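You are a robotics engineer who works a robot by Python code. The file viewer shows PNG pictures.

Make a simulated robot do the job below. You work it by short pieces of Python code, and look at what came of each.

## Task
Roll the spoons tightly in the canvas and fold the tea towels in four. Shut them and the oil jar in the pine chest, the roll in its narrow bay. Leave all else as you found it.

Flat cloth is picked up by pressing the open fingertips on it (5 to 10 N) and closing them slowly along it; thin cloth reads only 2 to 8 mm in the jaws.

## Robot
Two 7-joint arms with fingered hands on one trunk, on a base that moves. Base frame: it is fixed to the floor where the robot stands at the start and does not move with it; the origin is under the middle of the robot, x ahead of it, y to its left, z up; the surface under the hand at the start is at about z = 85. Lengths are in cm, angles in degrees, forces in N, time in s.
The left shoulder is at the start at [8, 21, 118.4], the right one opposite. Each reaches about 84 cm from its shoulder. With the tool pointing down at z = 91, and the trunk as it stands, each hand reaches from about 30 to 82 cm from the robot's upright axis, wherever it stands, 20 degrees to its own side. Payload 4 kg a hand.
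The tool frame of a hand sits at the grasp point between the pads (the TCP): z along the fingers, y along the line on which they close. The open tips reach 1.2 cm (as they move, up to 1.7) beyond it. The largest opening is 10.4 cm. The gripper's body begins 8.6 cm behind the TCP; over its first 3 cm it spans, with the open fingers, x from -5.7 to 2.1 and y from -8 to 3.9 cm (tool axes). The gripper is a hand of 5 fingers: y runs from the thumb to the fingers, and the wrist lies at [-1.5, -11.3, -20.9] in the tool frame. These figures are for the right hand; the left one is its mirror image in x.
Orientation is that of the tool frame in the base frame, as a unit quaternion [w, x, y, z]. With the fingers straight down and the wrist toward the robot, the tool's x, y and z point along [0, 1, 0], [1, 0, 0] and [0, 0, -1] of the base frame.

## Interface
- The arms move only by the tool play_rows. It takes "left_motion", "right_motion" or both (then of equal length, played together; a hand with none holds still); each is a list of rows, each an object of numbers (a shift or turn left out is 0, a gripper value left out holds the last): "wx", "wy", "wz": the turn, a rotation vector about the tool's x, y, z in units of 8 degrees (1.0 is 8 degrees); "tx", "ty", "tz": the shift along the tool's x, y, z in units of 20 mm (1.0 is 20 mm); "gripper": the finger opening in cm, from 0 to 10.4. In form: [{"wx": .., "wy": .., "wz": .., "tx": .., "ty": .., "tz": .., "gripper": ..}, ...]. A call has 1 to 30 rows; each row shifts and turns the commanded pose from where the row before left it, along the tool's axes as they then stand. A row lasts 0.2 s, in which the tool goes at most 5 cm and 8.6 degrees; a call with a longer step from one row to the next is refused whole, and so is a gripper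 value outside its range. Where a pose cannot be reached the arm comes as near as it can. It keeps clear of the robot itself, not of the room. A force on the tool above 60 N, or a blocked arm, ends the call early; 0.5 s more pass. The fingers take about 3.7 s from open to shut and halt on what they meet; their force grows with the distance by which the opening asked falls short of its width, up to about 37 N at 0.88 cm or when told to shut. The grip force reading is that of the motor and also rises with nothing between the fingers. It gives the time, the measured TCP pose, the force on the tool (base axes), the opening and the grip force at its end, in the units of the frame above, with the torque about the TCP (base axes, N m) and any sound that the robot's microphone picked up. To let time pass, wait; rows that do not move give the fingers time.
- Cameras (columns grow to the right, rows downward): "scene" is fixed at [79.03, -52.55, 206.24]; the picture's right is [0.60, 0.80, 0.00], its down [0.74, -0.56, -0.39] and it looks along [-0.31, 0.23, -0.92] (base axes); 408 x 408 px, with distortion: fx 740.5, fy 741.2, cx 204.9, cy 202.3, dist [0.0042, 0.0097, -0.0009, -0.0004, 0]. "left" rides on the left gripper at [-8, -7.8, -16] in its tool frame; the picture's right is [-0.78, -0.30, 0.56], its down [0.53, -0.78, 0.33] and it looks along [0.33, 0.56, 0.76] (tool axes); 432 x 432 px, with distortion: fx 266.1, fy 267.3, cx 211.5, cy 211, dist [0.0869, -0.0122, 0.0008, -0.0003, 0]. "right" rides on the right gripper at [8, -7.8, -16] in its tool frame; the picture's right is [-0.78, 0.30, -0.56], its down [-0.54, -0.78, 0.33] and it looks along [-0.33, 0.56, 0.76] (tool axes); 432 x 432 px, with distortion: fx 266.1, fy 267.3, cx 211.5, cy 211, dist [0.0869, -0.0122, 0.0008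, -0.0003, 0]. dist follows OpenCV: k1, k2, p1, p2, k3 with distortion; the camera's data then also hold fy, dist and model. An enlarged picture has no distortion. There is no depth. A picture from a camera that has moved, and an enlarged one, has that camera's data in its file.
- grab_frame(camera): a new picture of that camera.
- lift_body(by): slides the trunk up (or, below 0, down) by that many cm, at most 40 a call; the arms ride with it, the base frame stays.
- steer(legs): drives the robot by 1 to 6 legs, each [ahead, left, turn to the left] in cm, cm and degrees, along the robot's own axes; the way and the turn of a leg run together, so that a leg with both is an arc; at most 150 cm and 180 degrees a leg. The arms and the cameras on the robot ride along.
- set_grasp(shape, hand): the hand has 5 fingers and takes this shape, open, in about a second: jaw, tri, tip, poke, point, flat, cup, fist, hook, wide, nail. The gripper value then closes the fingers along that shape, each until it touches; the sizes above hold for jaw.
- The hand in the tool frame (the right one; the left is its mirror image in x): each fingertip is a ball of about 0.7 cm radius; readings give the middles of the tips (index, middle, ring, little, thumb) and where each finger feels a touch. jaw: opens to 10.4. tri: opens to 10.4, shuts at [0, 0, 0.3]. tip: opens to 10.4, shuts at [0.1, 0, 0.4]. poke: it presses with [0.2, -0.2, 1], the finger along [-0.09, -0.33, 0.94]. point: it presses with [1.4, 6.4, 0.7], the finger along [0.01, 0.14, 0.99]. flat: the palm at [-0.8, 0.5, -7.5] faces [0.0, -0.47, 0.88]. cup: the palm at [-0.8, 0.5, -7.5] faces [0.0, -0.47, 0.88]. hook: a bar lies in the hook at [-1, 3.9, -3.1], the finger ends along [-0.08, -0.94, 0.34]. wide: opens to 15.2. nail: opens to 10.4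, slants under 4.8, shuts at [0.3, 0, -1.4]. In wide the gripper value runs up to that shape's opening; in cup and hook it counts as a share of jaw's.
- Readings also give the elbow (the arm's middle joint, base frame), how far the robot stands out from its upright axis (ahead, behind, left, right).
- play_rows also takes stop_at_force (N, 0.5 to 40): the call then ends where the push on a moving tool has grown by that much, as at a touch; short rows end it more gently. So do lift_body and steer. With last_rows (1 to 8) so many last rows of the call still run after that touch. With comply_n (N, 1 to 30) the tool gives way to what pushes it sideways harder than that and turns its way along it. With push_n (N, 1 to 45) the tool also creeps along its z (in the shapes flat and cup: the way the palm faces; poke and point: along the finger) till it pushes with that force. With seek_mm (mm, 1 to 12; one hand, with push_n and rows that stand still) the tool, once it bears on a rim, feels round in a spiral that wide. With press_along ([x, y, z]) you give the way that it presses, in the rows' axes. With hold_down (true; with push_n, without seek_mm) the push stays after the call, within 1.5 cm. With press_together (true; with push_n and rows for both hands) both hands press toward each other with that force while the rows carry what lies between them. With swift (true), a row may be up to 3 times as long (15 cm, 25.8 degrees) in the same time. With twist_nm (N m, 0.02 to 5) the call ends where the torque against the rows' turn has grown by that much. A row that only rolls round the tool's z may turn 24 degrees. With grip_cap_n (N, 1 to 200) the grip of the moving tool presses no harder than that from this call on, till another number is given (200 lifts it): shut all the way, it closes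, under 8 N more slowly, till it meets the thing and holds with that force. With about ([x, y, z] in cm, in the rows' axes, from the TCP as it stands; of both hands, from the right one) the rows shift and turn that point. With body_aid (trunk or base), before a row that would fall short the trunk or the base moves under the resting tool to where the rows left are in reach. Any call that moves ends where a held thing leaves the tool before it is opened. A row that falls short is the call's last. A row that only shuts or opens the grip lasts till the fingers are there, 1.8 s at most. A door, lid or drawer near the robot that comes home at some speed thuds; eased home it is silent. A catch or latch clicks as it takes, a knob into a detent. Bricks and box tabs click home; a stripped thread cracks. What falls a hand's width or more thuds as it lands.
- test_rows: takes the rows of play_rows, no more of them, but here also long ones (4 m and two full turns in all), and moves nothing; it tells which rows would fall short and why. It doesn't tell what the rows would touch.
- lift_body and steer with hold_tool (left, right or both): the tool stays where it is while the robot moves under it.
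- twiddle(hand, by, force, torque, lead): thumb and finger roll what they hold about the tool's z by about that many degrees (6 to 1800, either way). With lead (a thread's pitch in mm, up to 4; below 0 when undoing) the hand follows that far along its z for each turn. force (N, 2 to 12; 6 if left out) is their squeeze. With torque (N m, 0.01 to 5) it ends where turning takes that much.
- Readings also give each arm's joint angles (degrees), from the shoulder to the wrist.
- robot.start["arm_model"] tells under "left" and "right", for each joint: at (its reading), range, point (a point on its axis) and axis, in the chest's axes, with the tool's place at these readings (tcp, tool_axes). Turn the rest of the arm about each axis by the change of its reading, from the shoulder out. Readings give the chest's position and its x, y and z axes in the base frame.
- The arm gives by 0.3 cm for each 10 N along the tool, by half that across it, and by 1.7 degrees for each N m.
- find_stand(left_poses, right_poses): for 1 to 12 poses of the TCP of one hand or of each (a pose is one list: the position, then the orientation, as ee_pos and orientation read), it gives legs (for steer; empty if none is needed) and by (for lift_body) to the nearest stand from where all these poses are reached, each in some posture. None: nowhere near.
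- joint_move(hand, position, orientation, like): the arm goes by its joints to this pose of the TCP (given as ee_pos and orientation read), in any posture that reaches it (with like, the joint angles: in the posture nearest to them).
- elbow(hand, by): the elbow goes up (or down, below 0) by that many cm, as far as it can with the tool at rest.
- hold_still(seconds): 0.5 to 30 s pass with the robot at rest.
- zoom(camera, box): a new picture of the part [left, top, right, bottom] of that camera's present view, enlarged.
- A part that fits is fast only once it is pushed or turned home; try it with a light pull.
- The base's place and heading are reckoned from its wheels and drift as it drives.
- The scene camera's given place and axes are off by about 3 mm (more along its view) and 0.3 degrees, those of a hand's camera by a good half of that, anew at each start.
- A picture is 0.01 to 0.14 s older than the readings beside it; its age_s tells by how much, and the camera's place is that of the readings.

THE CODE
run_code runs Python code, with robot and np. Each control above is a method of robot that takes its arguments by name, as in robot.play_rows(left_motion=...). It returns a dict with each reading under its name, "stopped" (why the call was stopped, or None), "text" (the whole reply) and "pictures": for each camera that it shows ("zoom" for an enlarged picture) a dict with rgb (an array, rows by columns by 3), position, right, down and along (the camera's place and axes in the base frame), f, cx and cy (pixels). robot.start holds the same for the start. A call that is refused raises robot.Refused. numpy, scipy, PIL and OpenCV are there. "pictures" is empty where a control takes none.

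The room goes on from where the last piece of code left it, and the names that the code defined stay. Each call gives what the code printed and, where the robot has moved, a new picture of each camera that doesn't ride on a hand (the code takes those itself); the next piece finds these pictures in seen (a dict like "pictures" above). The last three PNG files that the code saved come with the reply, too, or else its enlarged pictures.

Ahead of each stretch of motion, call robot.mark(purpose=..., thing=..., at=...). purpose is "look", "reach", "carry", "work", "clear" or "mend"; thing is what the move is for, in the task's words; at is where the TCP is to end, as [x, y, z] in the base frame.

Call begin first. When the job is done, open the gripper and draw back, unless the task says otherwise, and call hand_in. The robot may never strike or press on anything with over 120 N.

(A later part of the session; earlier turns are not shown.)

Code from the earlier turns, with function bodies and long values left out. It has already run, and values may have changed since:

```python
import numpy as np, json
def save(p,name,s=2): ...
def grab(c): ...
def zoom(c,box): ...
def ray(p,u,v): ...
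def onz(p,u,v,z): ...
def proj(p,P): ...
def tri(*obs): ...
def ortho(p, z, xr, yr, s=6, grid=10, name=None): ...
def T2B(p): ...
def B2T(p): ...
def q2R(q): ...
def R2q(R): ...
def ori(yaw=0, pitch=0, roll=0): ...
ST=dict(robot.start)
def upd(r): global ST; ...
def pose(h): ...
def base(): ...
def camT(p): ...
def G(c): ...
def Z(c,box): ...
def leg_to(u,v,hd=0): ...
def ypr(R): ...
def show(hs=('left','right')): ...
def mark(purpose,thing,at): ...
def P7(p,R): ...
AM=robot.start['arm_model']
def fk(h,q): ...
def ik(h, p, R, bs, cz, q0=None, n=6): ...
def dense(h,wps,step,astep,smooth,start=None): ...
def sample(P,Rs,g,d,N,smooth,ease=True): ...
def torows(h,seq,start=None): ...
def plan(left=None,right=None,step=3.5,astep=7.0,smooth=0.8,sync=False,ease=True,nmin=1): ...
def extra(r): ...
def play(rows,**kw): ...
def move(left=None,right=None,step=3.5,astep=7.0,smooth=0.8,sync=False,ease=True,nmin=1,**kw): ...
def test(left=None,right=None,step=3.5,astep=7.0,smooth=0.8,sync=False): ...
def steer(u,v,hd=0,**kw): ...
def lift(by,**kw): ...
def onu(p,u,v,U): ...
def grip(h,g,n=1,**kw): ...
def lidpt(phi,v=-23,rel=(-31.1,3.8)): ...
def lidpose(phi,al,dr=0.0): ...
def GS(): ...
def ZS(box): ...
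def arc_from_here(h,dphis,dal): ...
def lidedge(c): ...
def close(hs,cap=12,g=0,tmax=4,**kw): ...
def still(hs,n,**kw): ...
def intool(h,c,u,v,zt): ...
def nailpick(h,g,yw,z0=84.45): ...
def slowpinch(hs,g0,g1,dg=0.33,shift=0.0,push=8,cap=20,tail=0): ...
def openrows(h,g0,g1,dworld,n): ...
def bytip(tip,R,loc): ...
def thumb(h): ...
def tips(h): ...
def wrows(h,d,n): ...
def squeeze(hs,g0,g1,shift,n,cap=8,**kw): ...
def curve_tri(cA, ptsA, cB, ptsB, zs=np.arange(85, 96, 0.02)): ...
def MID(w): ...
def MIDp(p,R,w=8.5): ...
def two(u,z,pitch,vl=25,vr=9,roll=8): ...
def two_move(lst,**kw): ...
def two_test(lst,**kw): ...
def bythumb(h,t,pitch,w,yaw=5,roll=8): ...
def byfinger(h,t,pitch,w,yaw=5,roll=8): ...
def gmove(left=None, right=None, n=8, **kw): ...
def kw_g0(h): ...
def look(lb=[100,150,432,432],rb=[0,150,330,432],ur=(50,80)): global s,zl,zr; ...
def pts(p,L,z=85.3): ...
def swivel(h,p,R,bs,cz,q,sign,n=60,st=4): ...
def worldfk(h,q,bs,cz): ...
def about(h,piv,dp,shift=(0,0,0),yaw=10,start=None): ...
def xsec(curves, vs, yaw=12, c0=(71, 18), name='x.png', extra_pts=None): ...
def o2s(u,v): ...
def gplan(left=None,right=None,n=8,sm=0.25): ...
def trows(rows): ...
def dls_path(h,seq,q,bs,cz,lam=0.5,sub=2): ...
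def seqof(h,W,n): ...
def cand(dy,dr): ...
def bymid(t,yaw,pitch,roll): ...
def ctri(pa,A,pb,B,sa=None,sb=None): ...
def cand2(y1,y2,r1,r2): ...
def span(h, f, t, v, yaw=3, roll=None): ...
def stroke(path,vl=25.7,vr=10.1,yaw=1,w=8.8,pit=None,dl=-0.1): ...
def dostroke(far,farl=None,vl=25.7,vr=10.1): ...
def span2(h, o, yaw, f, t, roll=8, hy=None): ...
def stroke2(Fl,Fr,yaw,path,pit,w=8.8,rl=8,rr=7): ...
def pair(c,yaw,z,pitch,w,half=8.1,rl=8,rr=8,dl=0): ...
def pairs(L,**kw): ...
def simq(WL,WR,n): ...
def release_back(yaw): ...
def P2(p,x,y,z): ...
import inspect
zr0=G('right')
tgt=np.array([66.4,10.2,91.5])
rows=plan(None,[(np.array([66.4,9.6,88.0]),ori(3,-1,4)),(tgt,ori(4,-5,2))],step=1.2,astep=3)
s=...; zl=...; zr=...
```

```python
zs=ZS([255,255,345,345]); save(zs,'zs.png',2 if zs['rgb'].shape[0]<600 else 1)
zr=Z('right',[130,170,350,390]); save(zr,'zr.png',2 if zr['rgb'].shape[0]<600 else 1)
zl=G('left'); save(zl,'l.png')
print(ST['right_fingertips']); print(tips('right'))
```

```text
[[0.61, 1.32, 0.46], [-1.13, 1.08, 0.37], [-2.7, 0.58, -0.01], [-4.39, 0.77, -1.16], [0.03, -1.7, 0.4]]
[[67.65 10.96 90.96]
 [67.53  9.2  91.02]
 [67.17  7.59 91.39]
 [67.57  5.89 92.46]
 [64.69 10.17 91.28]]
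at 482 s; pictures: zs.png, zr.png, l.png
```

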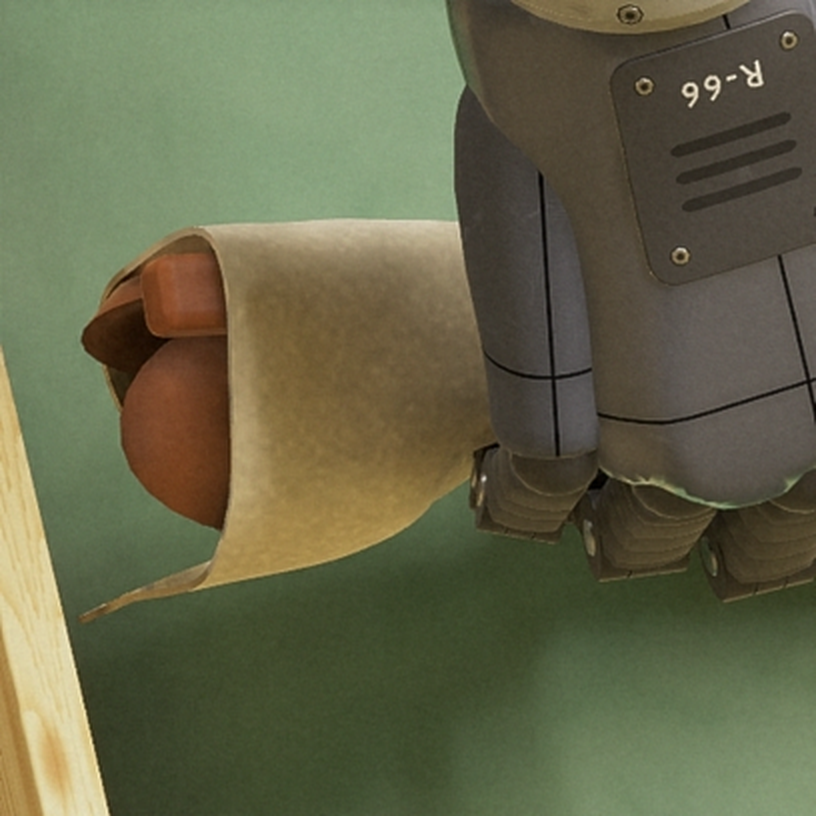

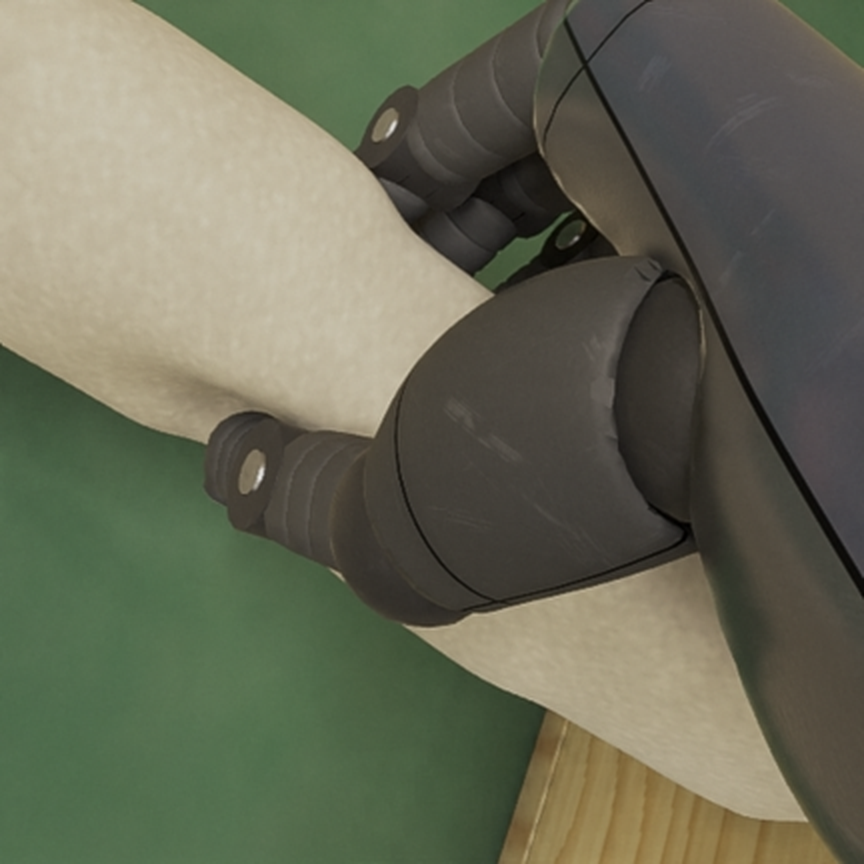

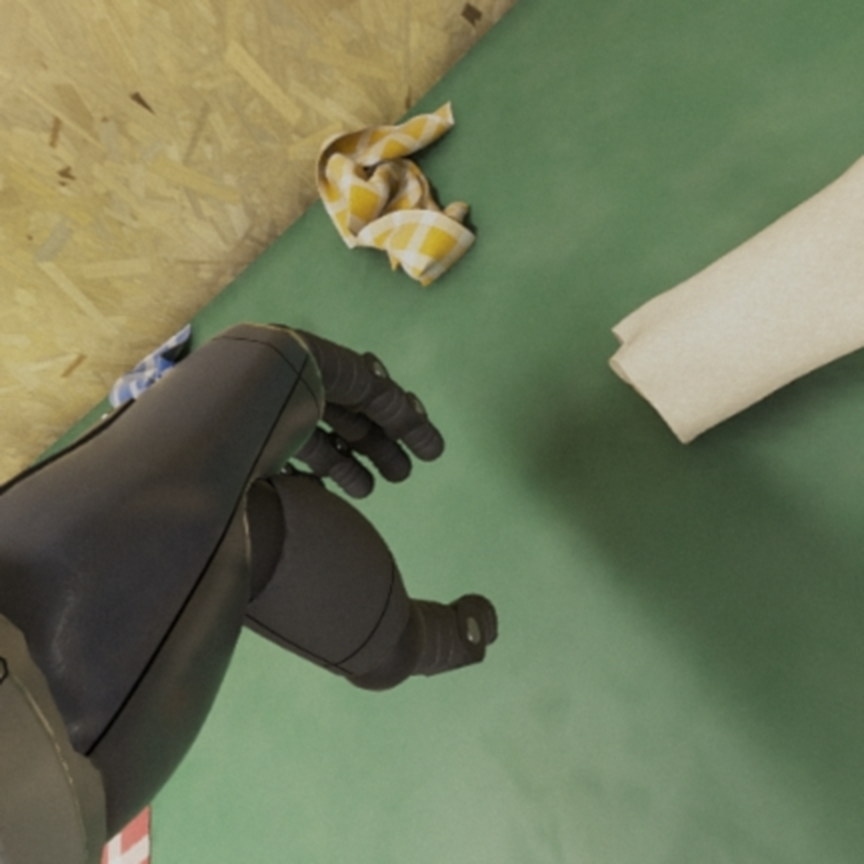

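```python
zr0=G('right'); zl0=G('left')
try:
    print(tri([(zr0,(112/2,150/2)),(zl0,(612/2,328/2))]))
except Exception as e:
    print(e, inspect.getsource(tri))
r=close('right',cap=10,g=0,tmax=1)
show(['right']); print(ST['right_fingertips'])
zs=ZS([255,235,405,345]); save(zs,'zs.png',2 if zs['rgb'].shape[1]<600 else 1)
zr=G('right'); save(zr,'r.png')
zl=G('left'); save(zl,'l.png')
```

```text
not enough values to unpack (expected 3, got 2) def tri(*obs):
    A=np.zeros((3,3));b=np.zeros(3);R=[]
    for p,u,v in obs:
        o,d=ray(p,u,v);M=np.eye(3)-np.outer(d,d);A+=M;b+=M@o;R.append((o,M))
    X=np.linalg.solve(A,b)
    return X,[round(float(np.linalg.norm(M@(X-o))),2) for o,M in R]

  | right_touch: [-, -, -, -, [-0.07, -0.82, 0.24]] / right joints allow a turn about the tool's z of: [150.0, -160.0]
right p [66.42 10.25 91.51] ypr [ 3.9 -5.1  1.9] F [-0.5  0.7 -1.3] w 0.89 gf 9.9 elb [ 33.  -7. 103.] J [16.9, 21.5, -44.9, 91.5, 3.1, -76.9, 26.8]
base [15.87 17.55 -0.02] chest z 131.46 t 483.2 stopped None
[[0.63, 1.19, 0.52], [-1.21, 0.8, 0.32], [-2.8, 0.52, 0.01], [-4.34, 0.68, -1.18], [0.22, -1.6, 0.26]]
at 484 s; pictures: scene, zs.png, r.png, l.png
```

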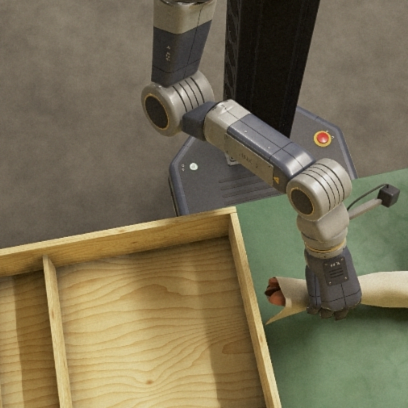

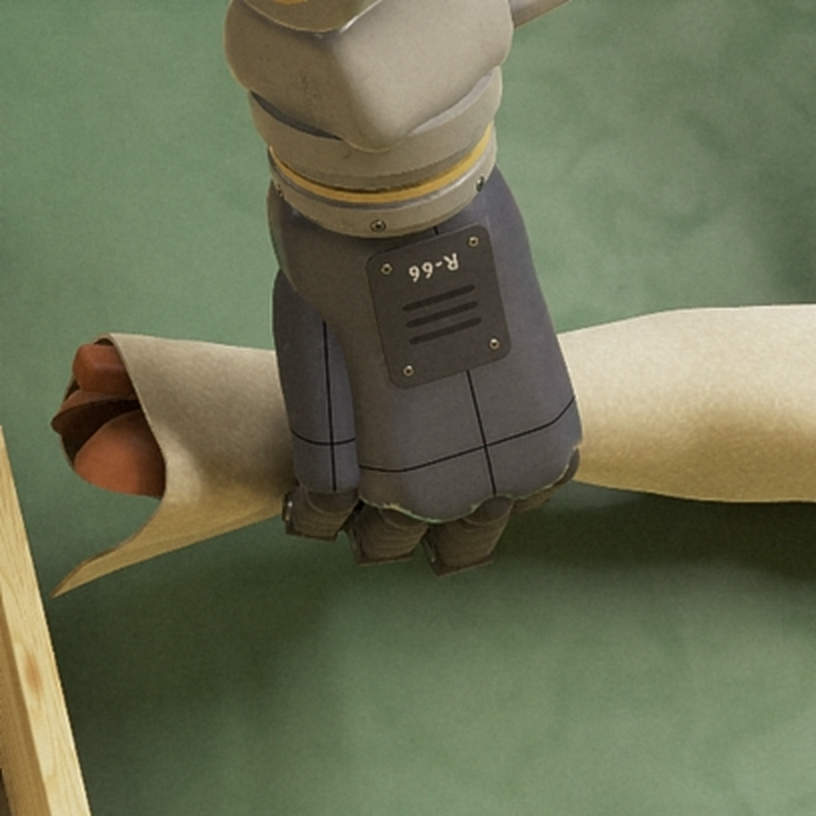

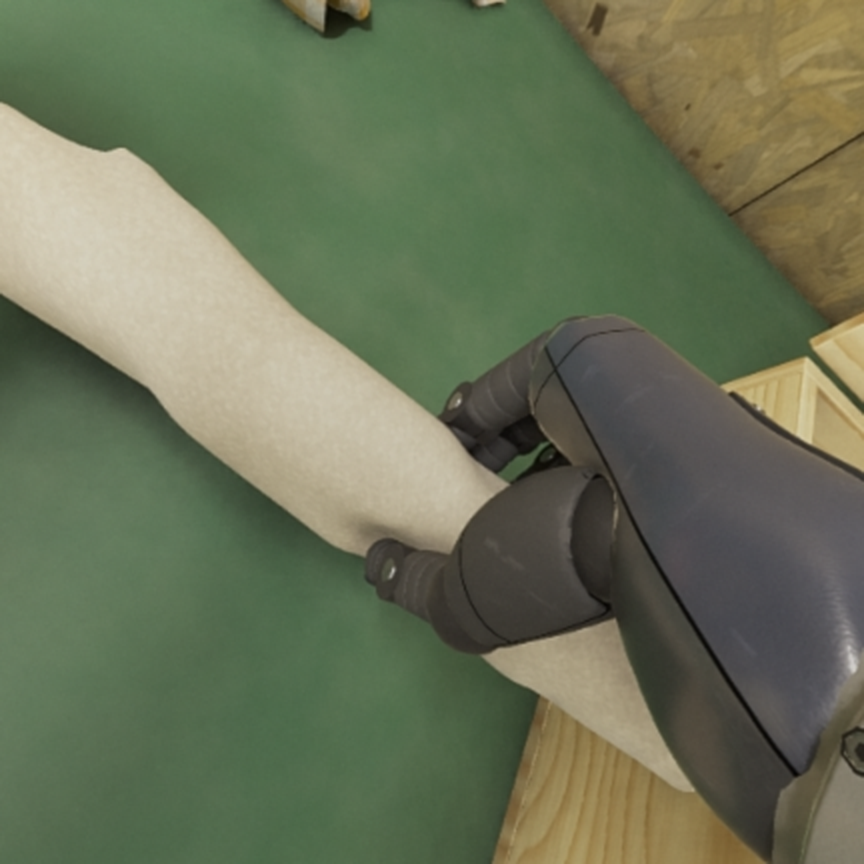

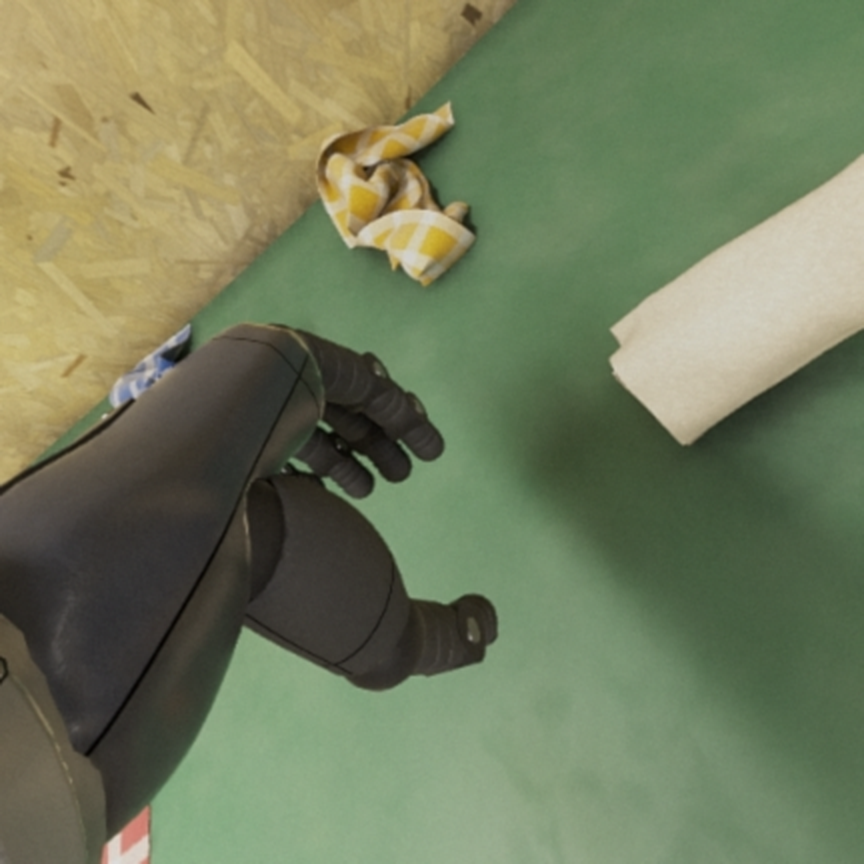

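```python
zr0=G('right'); zl0=G('left'); s0=GS()
print('A',tri((zr0,125/2,148/2),(zl0,610/2,329/2)))
print('B',tri((zr0,1/2,103/2),(zl0,610/2,362/2)))
print('right end near corner',tri((zr0,690/2,792/2),(zs,110/(816/zs['rgb'].shape[1]),334/(816/zs['rgb'].shape[1]))), zs['rgb'].shape)
for z in (86,88,90,92): print(z,onz(zl0,686/2,445/2,z),onz(zl0,610/2,362/2,z))
k=816/zs['rgb'].shape[1]
for z in (86,88,90,92,94): print(z,'flap tip',onz(zs,53/k,596/k,z),'spoon',onz(zs,52/k,420/k,z))
```

```text
A (array([71.81, 24.95, 91.12]), [0.13, 0.13])
B (array([68.93, 26.31, 93.32]), [0.16, 0.16])
right end near corner (array([63.01,  1.09, 96.31]), [0.31, 0.31]) (408, 408, 3)
86 [67.37 25.4  86.  ] [73.64 25.14 86.  ]
88 [66.51 25.7  88.  ] [72.3  25.47 88.  ]
90 [65.65 26.   90.  ] [70.96 25.79 90.  ]
92 [64.8 26.3 92. ] [69.62 26.11 92.  ]
86 flap tip [68.03 -0.98 86.  ] spoon [62.7   0.43 86.  ]
88 flap tip [68.45 -1.25 88.  ] spoon [63.22  0.14 88.  ]
90 flap tip [68.88 -1.52 90.  ] spoon [63.74 -0.16 90.  ]
92 flap tip [69.31 -1.79 92.  ] spoon [64.25 -0.45 92.  ]
94 flap tip [69.74 -2.06 94.  ] spoon [64.77 -0.75 94.  ]
at 484 s; pictures: none, as the robot has not moved
```

```python
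p,R=pose('right')
def intool(pic,x,y,xt):
    o,d=ray(pic,x,y); ot=R.T@(o-p); dt=R.T@d; t=(xt-ot[0])/dt[0]; return (ot+t*dt).round(2)
for name,xy in [('thumb pin',(388,572)),('thumb tipL',(366,572)),('thumb ip out',(385,602)),('thumb mid',(430,618)),('thumb mcp',(455,645)),('thumb mcp2',(480,654)),('thumb meta',(540,640)),('thumb meta2',(610,618)),('finger pin',(457,400)),('finger pip',(470,378)),('finger mcp',(560,322))]:
    print(name,[intool(zr0,xy[0]/2,xy[1]/2,xt) for xt in (-0.5,0.3,1.2)])
for yaw,pit,tp in [(100,-35,(66,-41.5,90)),(-79.5,-10,(66,-37.6,90)),(-79.5,0,(66,-37.6,90))]:
    for bs in [(15.87,17.55,0),(15.87,0,0),(20,10,0)]:
        print(yaw,pit,bs,ik('right',np.array(tp),ori(yaw,pit,0),bs,131.5,q0=ST['right_joint angles']))
print(AM['right']['range'])
```

```text
thumb pin [array([-0.5 , -1.42,  1.33]), array([ 0.3 , -2.02, -0.32]), array([ 1.2 , -2.68, -2.18])]
thumb tipL [array([-0.5 , -1.17,  3.21]), array([ 0.3 , -1.79,  1.38]), array([ 1.2 , -2.49, -0.68])]
thumb ip out [array([-0.5 , -2.58,  0.76]), array([ 0.3 , -3.07, -0.83]), array([ 1.2 , -3.61, -2.63])]
thumb mid [array([-0.5 , -3.32, -2.35]), array([ 0.3 , -3.73, -3.65]), array([ 1.2 , -4.2 , -5.12])]
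thumb mcp [array([-0.5 , -4.11, -3.91]), array([ 0.3 , -4.45, -5.07]), array([ 1.2 , -4.83, -6.37])]
thumb mcp2 [array([-0.5 , -4.34, -5.02]), array([ 0.3 , -4.66, -6.07]), array([ 1.2 , -5.02, -7.25])]
thumb meta [array([-0.5 , -4.05, -6.97]), array([ 0.3 , -4.4 , -7.84]), array([ 1.2 , -4.79, -8.81])]
thumb meta2 [array([-0.5 , -3.66, -8.77]), array([ 0.3 , -4.04, -9.47]), array([  1.2 ,  -4.47, -10.25])]
finger pin [array([-0.5 ,  6.53,  0.57]), array([ 0.3 ,  5.19, -1.01]), array([ 1.2 ,  3.67, -2.78])]
finger pip [array([-0.5 ,  7.58,  0.07]), array([ 0.3 ,  6.14, -1.46]), array([ 1.2 ,  4.51, -3.18])]
finger mcp [array([-0.5 ,  7.49, -5.22]), array([ 0.3 ,  6.05, -6.25]), array([ 1.2 ,  4.44, -7.41])]
100 -35 (15.87, 17.55, 0) (np.float64(0.0), array([  44.,   65.,  -32.,   17.,   31.,  -81., -135.]), array([ 42., -22., 117.]))
100 -35 (15.87, 0, 0) (np.float64(0.0), array([  46.,   47.,  -50.,   59.,   36.,  -94., -105.]), array([ 37., -37., 110.]))
100 -35 (20, 10, 0) (np.float64(0.0), array([  57.,   49.,  -48.,   55.,   36.,  -93., -119.]), array([ 38., -30., 111.]))
-79.5 -10 (15.87, 17.55, 0) (np.float64(0.0), array([ 46.,  43., -24.,  54.,  -5., -78.,  54.]), array([ 36., -18., 108.]))
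-79.5 -10 (15.87, 0, 0) (np.float64(0.0), array([ 31.,  29., -26.,  76., -13., -94.,  71.]), array([ 34., -28., 104.]))
-79.5 -10 (20, 10, 0) (np.float64(0.0), array([ 44.,  28., -22.,  76., -12., -87.,  56.]), array([ 36., -20., 104.]))
-79.5 0 (15.87, 17.55, 0) (np.float64(0.0), array([ 45.,  37., -26.,  60., -16., -75.,  60.]), array([ 35., -16., 107.]))
-79.5 0 (15.87, 0, 0) (np.float64(0.0), array([ 29.,  26., -30.,  77., -23., -92.,  76.]), array([ 33., -27., 104.]))
-79.5 0 (20, 10, 0) (np.float64(0.0), array([ 43.,  23., -25.,  80., -23., -83.,  61.]), array([ 35., -18., 103.]))
[[-107.0, 107.0], [-66.0, 124.0], [-147.0, 147.0], [2.0, 147.0], [-164.0, 164.0], [-115.0, 115.0], [-172.0, 172.0]]
at 484 s; pictures: none, as the robot has not moved
```

```python
tgt=np.array([63.6,-37.4,101.0])
W=[(np.array([66.0,10.0,99.0]),ori(2,-5,4)),(np.array([65.2,2.0,105.0]),ori(-14,-6,5)),(np.array([63.8,-24.0,105.0]),ori(-66,-8,5)),(tgt,ori(-79.5,-10,5))]
rows=plan(None,W,step=3.0,astep=5.5)
print(len(rows['right_motion']))
mark('carry','canvas roll',tgt)
if trows(rows):
    play(rows); show(['right']); print(ST['right_fingertips'])
    zr=G('right'); save(zr,'r.png')
    s=GS(); save(s,'s.png'); ortho(s,101,(45,85),(-50,-20),20,5,'o.png')
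```

```text
21
  | right_touch: [-, -, -, -, [0.06, -0.76, 0.19]] / right joints allow a turn about the tool's z of: [80.0, -130.0]
right p [ 63.6  -37.51 100.85] ypr [-79.4 -10.1   5. ] F [-0.2 -1.5 -2.4] w 0.82 gf 10.3 elb [ 36. -18. 108.] J [47.7, 42.6, -15.2, 75.7, -5.5, -94.7, 45.6]
base [15.87 17.55 -0.02] chest z 131.5 t 488.8 stopped None
[[0.58, 1.17, 0.31], [-1.21, 0.8, 0.32], [-2.8, 0.52, 0.01], [-4.3, 0.61, -1.2], [0.19, -1.48, 0.32]]
at 489 s; pictures: scene, r.png, s.png, o.png
```

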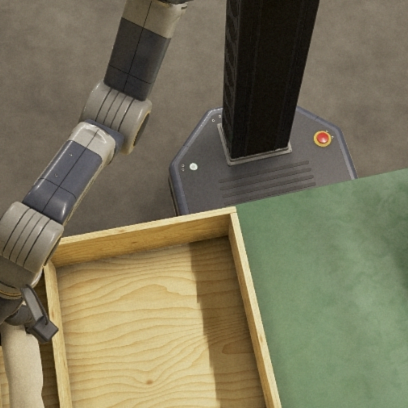

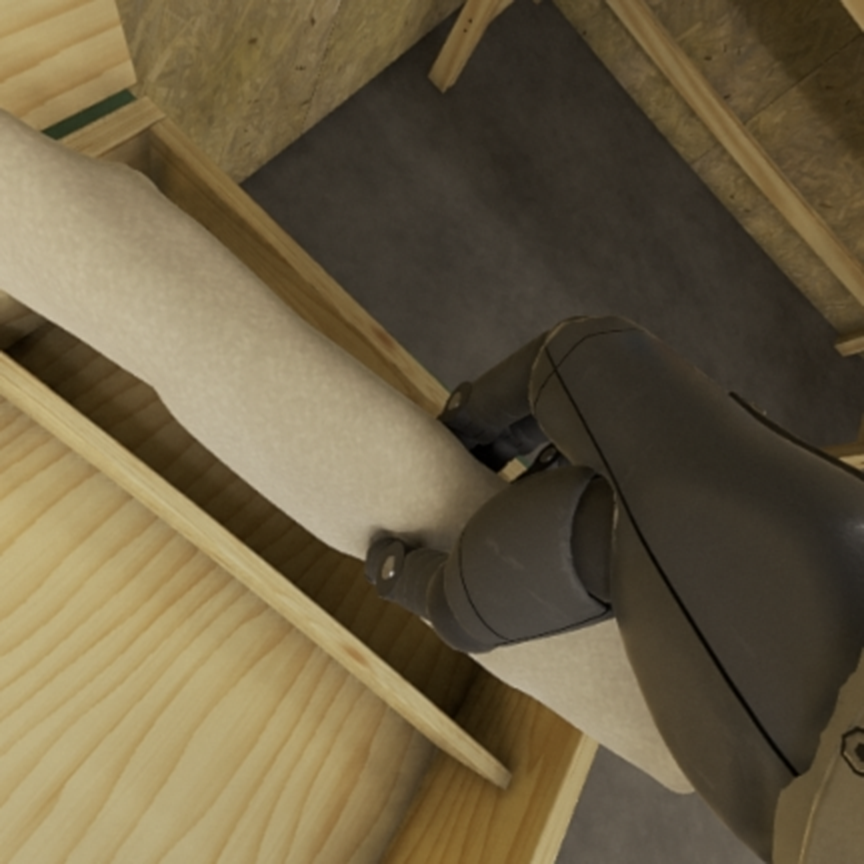

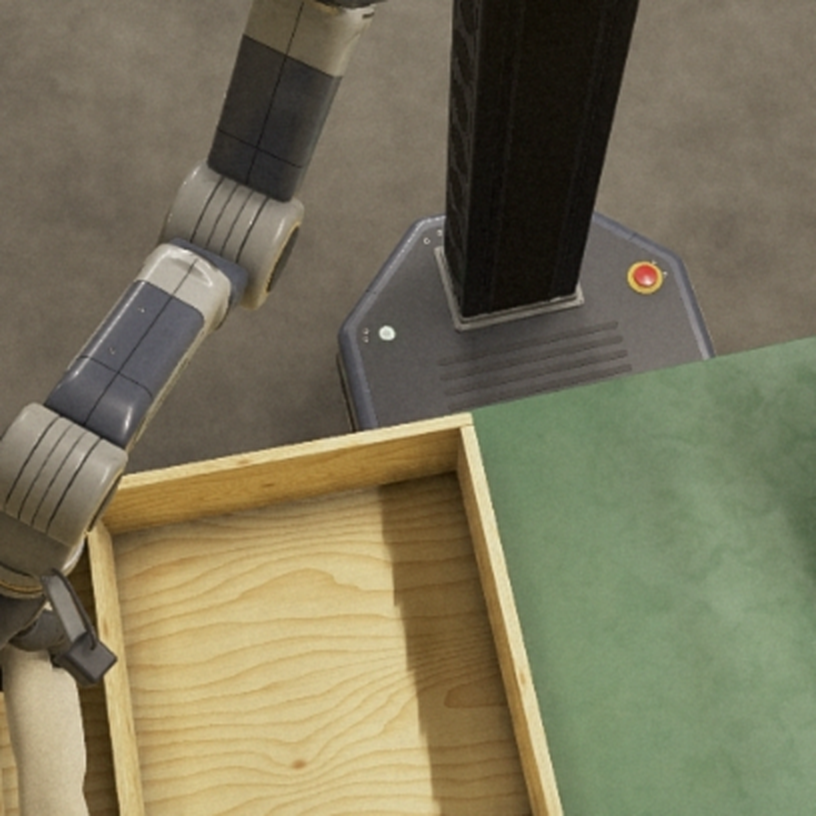

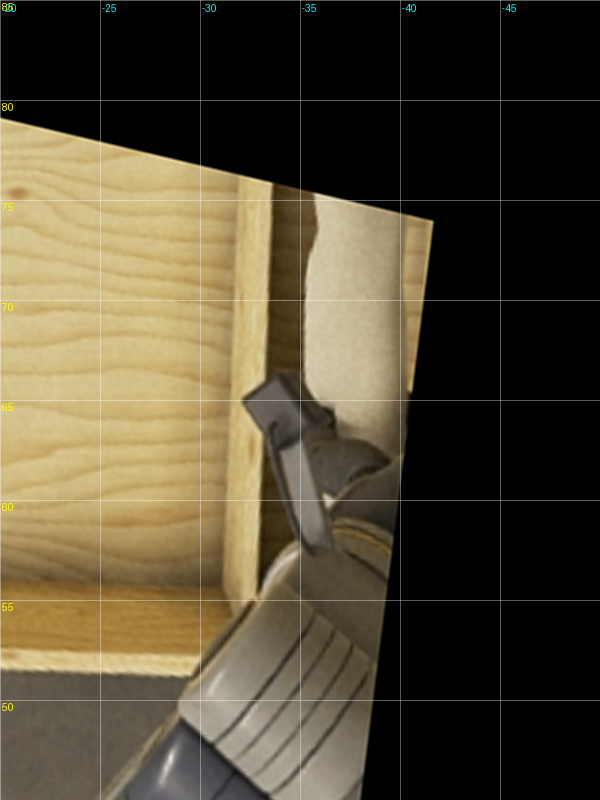

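```python
zr0=G('right')
print('far right inner top corner',onz(zr0,152/2,124/2,96.2),'outer corner',onz(zr0,165/2,118/2,96.2))
print('outer wall inner top edge',onz(zr0,425/2,405/2,96.2),'outer edge',onz(zr0,443/2,390/2,96.2))
print('divider near end top',onz(zr0,512/2,777/2,92.9),onz(zr0,503/2,789/2,92.9))
print('divider right edge',onz(zr0,0,350/2,92.9),onz(zr0,250/2,547/2,92.9),onz(zr0,400/2,678/2,92.9))
print('front wall inner top',onz(zr0,582/2,735/2,96.2),onz(zr0,535/2,862/2,96.2))
zz=Z('right',[0,30,216,246]); save(zz,'zr.png',1 if zz['rgb'].shape[0]>600 else 2)
zz=Z('right',[180,250,362,432]); save(zz,'zr2.png',1 if zz['rgb'].shape[0]>600 else 2)
p,R=pose('right')
for nm,X in [('A',(71.81,24.95,91.12)),('B',(68.93,26.31,93.32)),('near',(63.01,1.09,96.31)),('spoon',(64.25,-0.45,92)),('flap',(68.3,-1.1,87))]:
    t=ori(3.9,-5.1,1.9).T@(np.array(X)-[66.42,10.25,91.51]); print(nm,t.round(1),(p+R@t).round(1))
```

```text
far right inner top corner [ 81.57 -45.42  96.2 ] outer corner [ 81.5  -46.08  96.2 ]
outer wall inner top edge [ 64.88 -44.08  96.2 ] outer edge [ 64.59 -45.4   96.2 ]
divider near end top [ 49.78 -33.62  92.9 ] [ 49.99 -32.97  92.9 ]
divider right edge [ 79.39 -34.95  92.9 ] [ 66.86 -34.51  92.9 ] [ 57.42 -33.97  92.9 ]
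front wall inner top [ 49.72 -36.59  96.2 ] [ 49.78 -31.45  96.2 ]
A [14.3  6.4  0.3] [ 78.8 -41.2 100.7]
B [15.9  3.4 -1.6] [ 79.8 -38.4 103.2]
near [-8.8 -4.4 -4.7] [ 53.9 -35.6 105.5]
spoon [-10.5  -2.9  -0.6] [ 52.7 -36.6 101. ]
flap [-11.6   1.5   4. ] [ 52.7 -40.2  95.7]
at 489 s; pictures: zr.png, zr2.png
```

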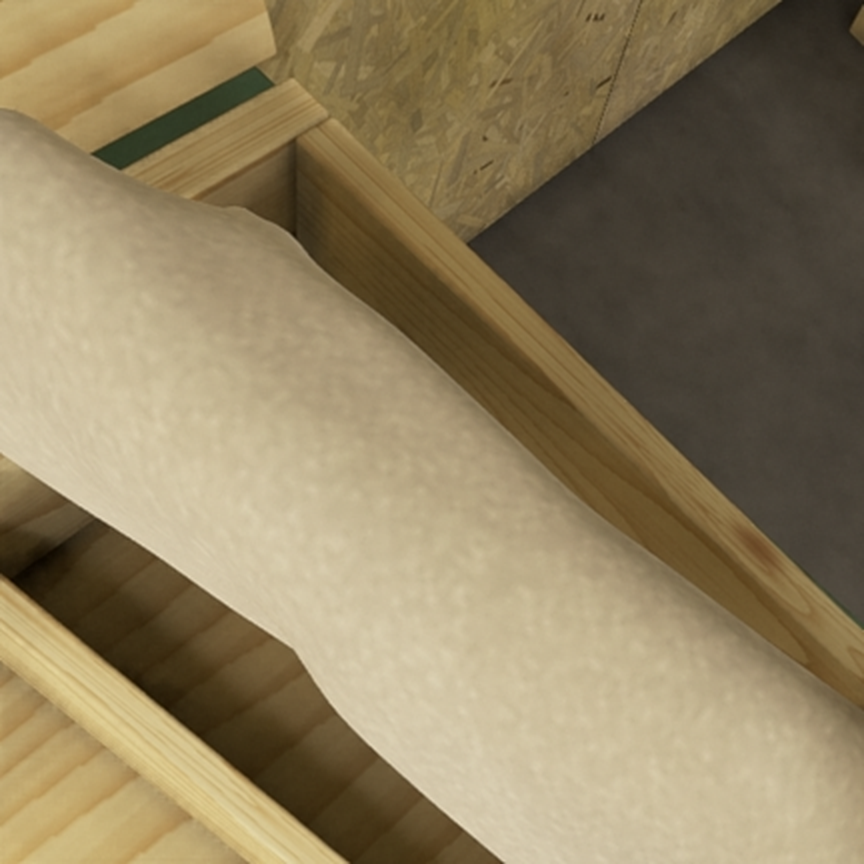

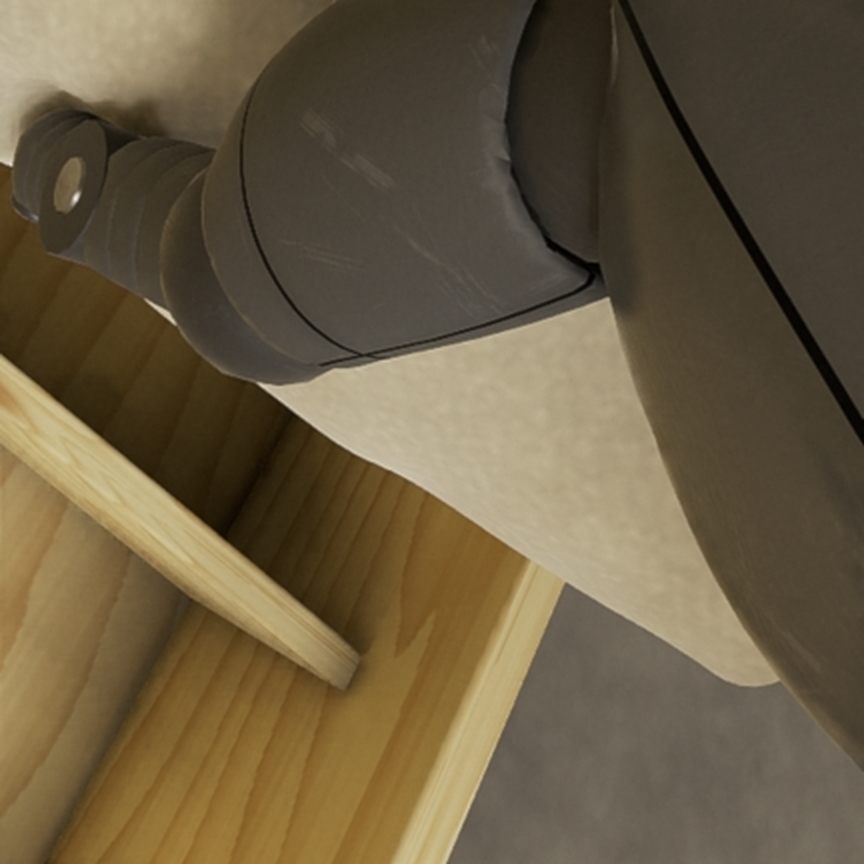

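```python
tgt=np.array([62.9,-38.6,89.2])
W=[(np.array([62.9,-37.3,95.0]),ori(-79.5,-10,5)),(np.array([62.9,-37.5,92.0]),ori(-79.5,-8,5)),(np.array([62.9,-38.4,90.6]),ori(-80,-2,5)),(tgt,ori(-80.5,-1,5))]
rows=plan(None,W,step=1.0,astep=3,smooth=0.5)
print(len(rows['right_motion']))
mark('carry','canvas roll',tgt)
if trows(rows):
    play(rows,stop_at_force=6); show(['right']); print(ST['right_fingertips'])
    zr=G('right'); save(zr,'r.png')
    s=GS(); zs=ZS([0,258,150,408]); save(zs,'zs.png')
```

```text
14
  | right_touch: [-, -, -, -, [0.08, -0.76, 0.21]] / right joints allow a turn about the tool's z of: [80.0, -130.0]
right p [ 62.91 -38.46  89.26] ypr [-80.5  -1.1   5.2] F [-1.3  1.   0. ] w 0.82 gf 9.9 elb [ 32. -13. 104.] J [47.7, 28.9, -17.5, 69.9, -16.4, -70.9, 53.7]
base [15.87 17.55 -0.02] chest z 131.5 t 494.0 stopped None
[[0.58, 1.17, 0.31], [-1.21, 0.8, 0.32], [-2.8, 0.52, 0.01], [-4.3, 0.61, -1.2], [0.19, -1.48, 0.32]]
at 494 s; pictures: scene, r.png, zs.png
```

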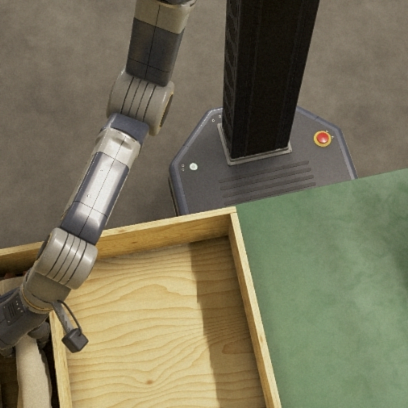

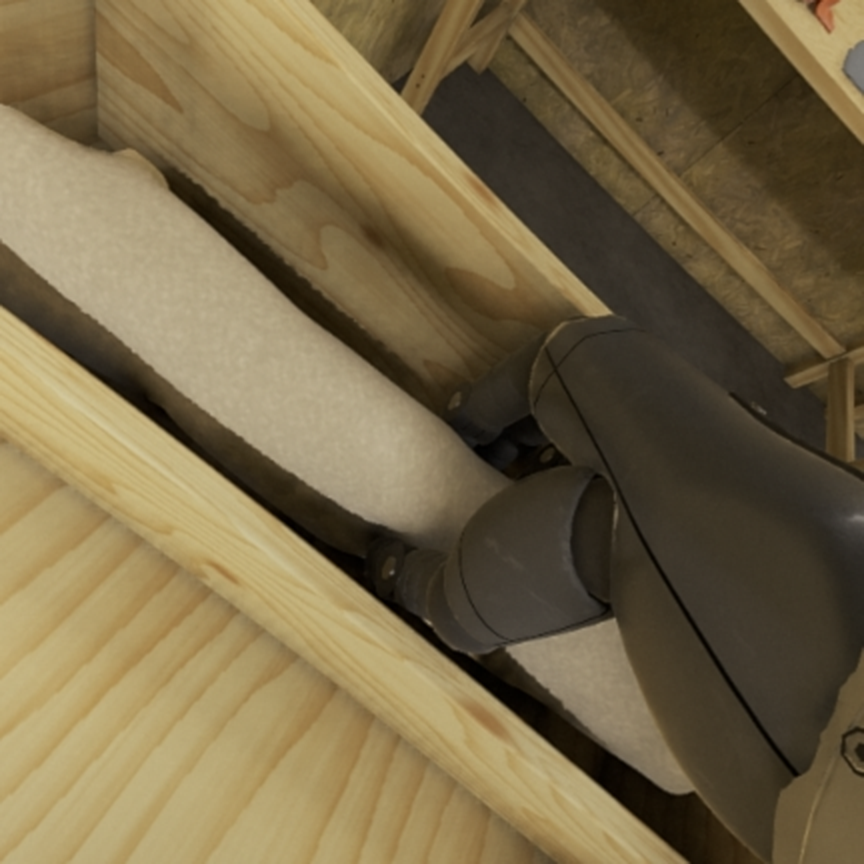

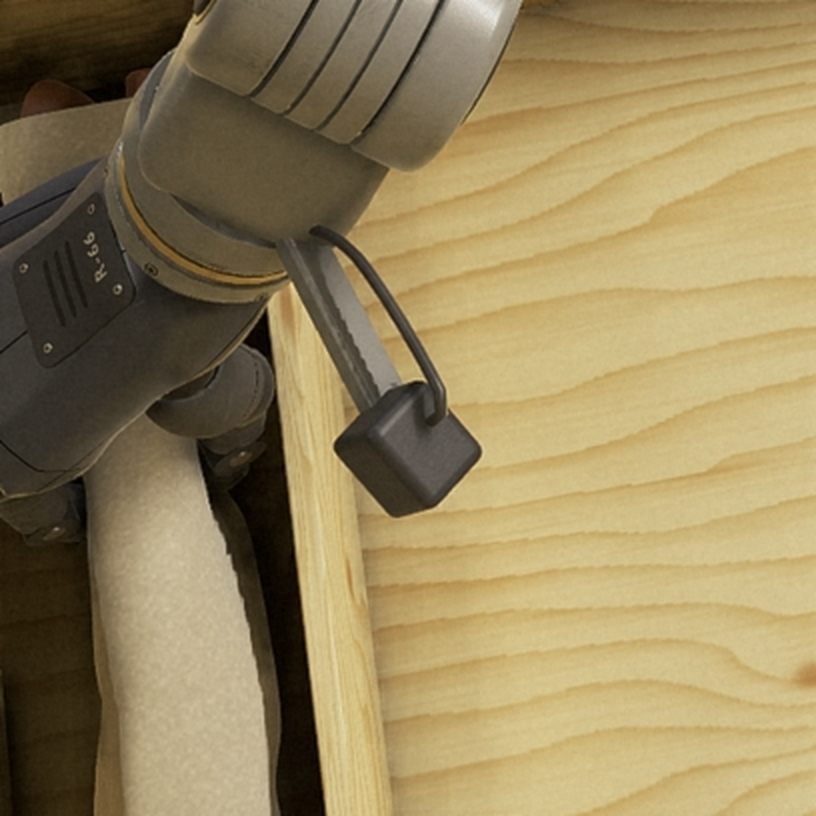

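```python
from PIL import Image
def bright(pic,name,g=0.55,k=2):
    a=(255*(pic['rgb']/255.0)**g).astype(np.uint8); Image.fromarray(a).resize((int(a.shape[1]*k),int(a.shape[0]*k)),Image.BICUBIC).save(name)
tgt=np.array([62.9,-38.75,87.4])
rows=plan(None,[(tgt,ori(-81,-2,5))],step=0.5,astep=3,smooth=0.5)
mark('carry','canvas roll',tgt)
if trows(rows):
    play(rows,stop_at_force=5); show(['right']); print(ST['right_fingertips'])
    zr=G('right'); bright(zr,'r.png')
    s=GS(); zs=ZS([0,258,150,408]); bright(zs,'zs.png')
```

```text
| right_touch: [-, -, -, -, [0.01, -0.84, 0.17]] / right joints allow a turn about the tool's z of: [70.0, -130.0] / stopped in row 5 (right hand): the force on the tool changed by as much as was asked; the commanded pose now lies on the row's line, as far along as the tool got
STOPPED stopped in row 5 (right hand): the force on the tool changed by as much as was asked; the commanded pose now lies on the row's line, as far along as the tool got
right p [ 62.89 -38.78  87.96] ypr [-81.   -1.8   5. ] F [-0.7 -1.5  0.7] w 0.83 gf 9.7 elb [ 32. -13. 104.] J [47.5, 29.4, -17.0, 67.0, -16.4, -69.2, 54.5]
base [15.87 17.55 -0.02] chest z 131.5 t 496.0 stopped stopped in row 5 (right hand): the force on the tool changed by as much as was asked; the commanded pose now lies on the row's line, as far along as the tool got
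[[0.58, 1.17, 0.31], [-1.21, 0.8, 0.32], [-2.8, 0.52, 0.01], [-4.3, 0.61, -1.2], [0.19, -1.48, 0.32]]
at 496 s; pictures: scene, r.png, zs.png
```

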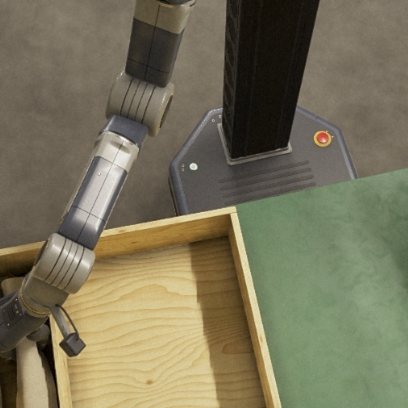

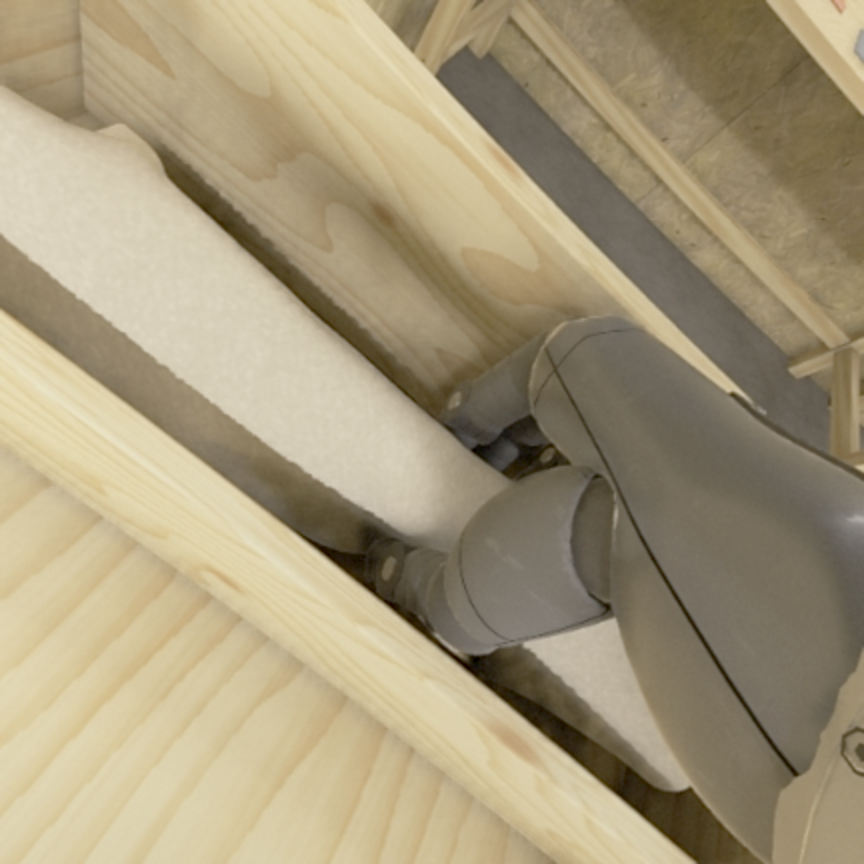

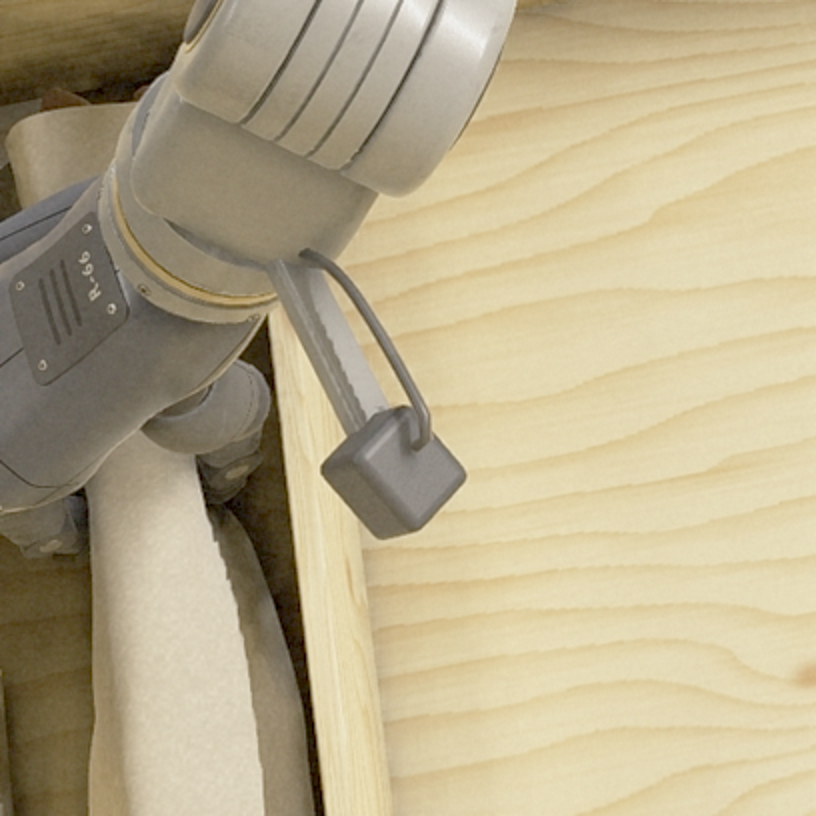

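```python
zs=ZS([0,258,60,318]); bright(zs,'zs.png',0.45)
k=zs['rgb'].shape[0]
zz=Z('right',[0,20,200,220]); bright(zz,'zr.png',0.6,2)
print(onz(s,0,281,86),onz(s,0,281,89),onz(s,0,408,86))
```

```text
[ 50.5  -42.46  86.  ] [ 51.58 -41.83  89.  ] [ 71.24 -45.08  86.  ]
at 496 s; pictures: zs.png, zr.png
```

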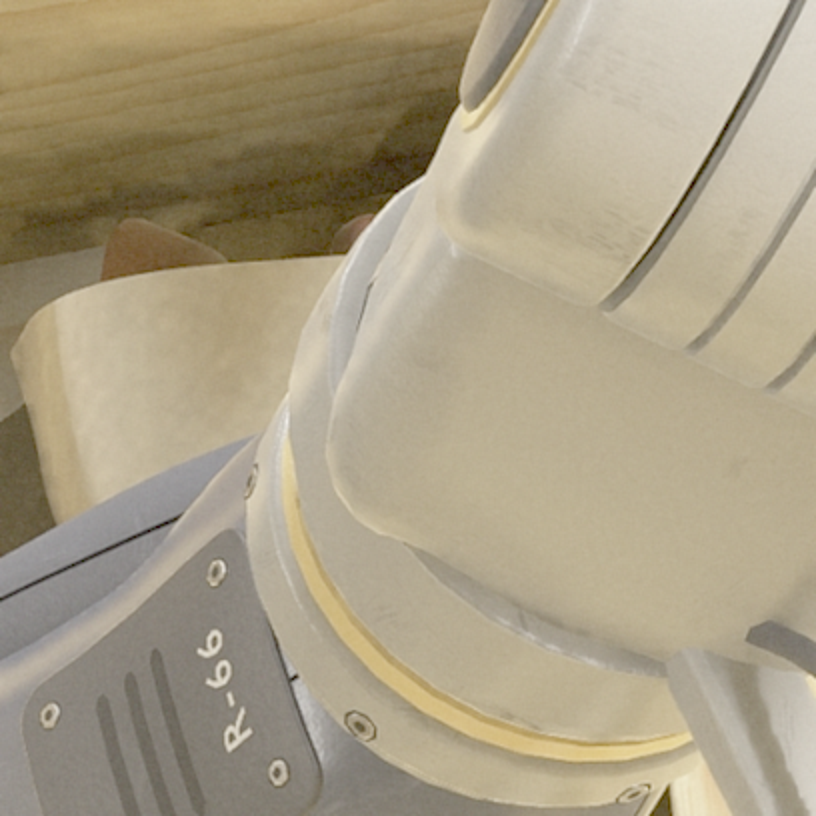

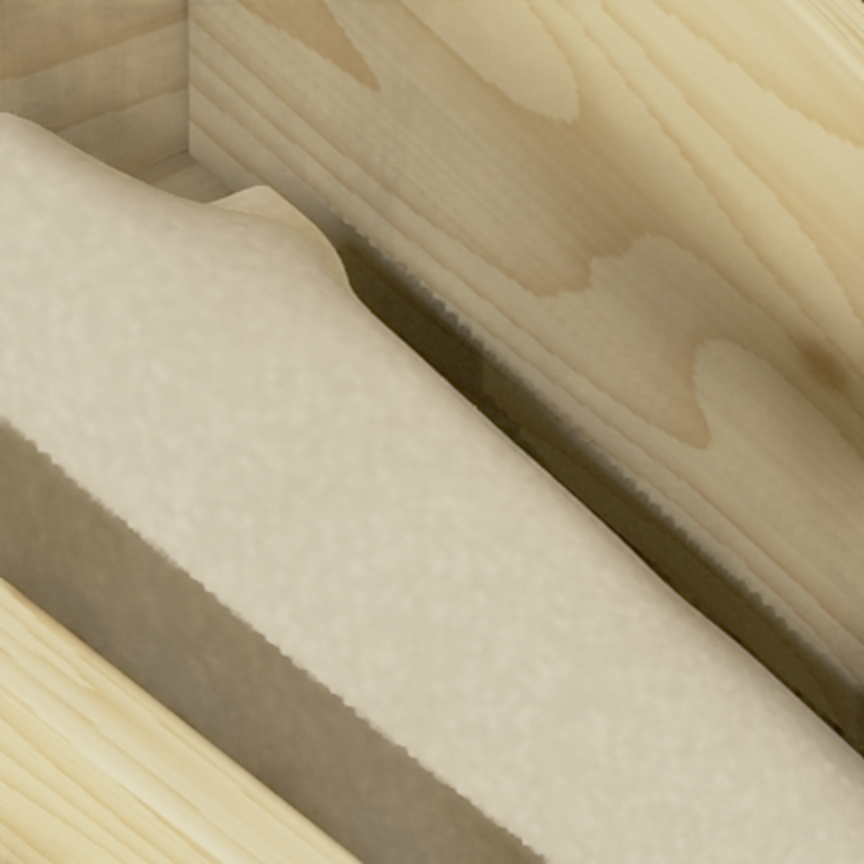

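```python
p,R=pose('right')
W=[(np.array([62.9,-38.7,88.2]),ori(-83,-4,5),2.3),(np.array([62.9,-38.55,89.2]),ori(-87,-6,4),3.0),(np.array([62.9,-38.5,91.0]),ori(-89,-6,3),3.3)]
rows=gplan(None,W,9)
mark('clear','canvas roll',W[-1][0])
if trows(rows):
    play(rows,stop_at_force=8); show(['right']); print(ST['right_fingertips'])
    zr=G('right'); bright(zr,'r.png',0.7)
    s=GS(); zs=ZS([0,258,150,408]); bright(zs,'zs.png',0.7)
```

```text
| right_touch: [-, [-1.17, 5.7, -3.44], -, -, [0.01, -4.07, -1.63]] / right joints allow a turn about the tool's z of: [60.0, -130.0]
right p [ 62.89 -38.32  90.86] ypr [-89.2  -5.9   2.9] F [-0.2  2.2 -1.4] w 3.11 gf 0.0 elb [ 35. -15. 106.] J [44.6, 34.7, -15.0, 66.2, -16.4, -81.0, 59.3]
base [15.86 17.56 -0.02] chest z 131.5 t 498.4 stopped None
[[0.55, 2.31, 0.42], [-1.13, 2.22, 0.36], [-2.77, 2.36, 0.01], [-4.27, 2.47, -1.19], [-0.02, -2.24, 0.25]]
at 499 s; pictures: scene, r.png, zs.png
```

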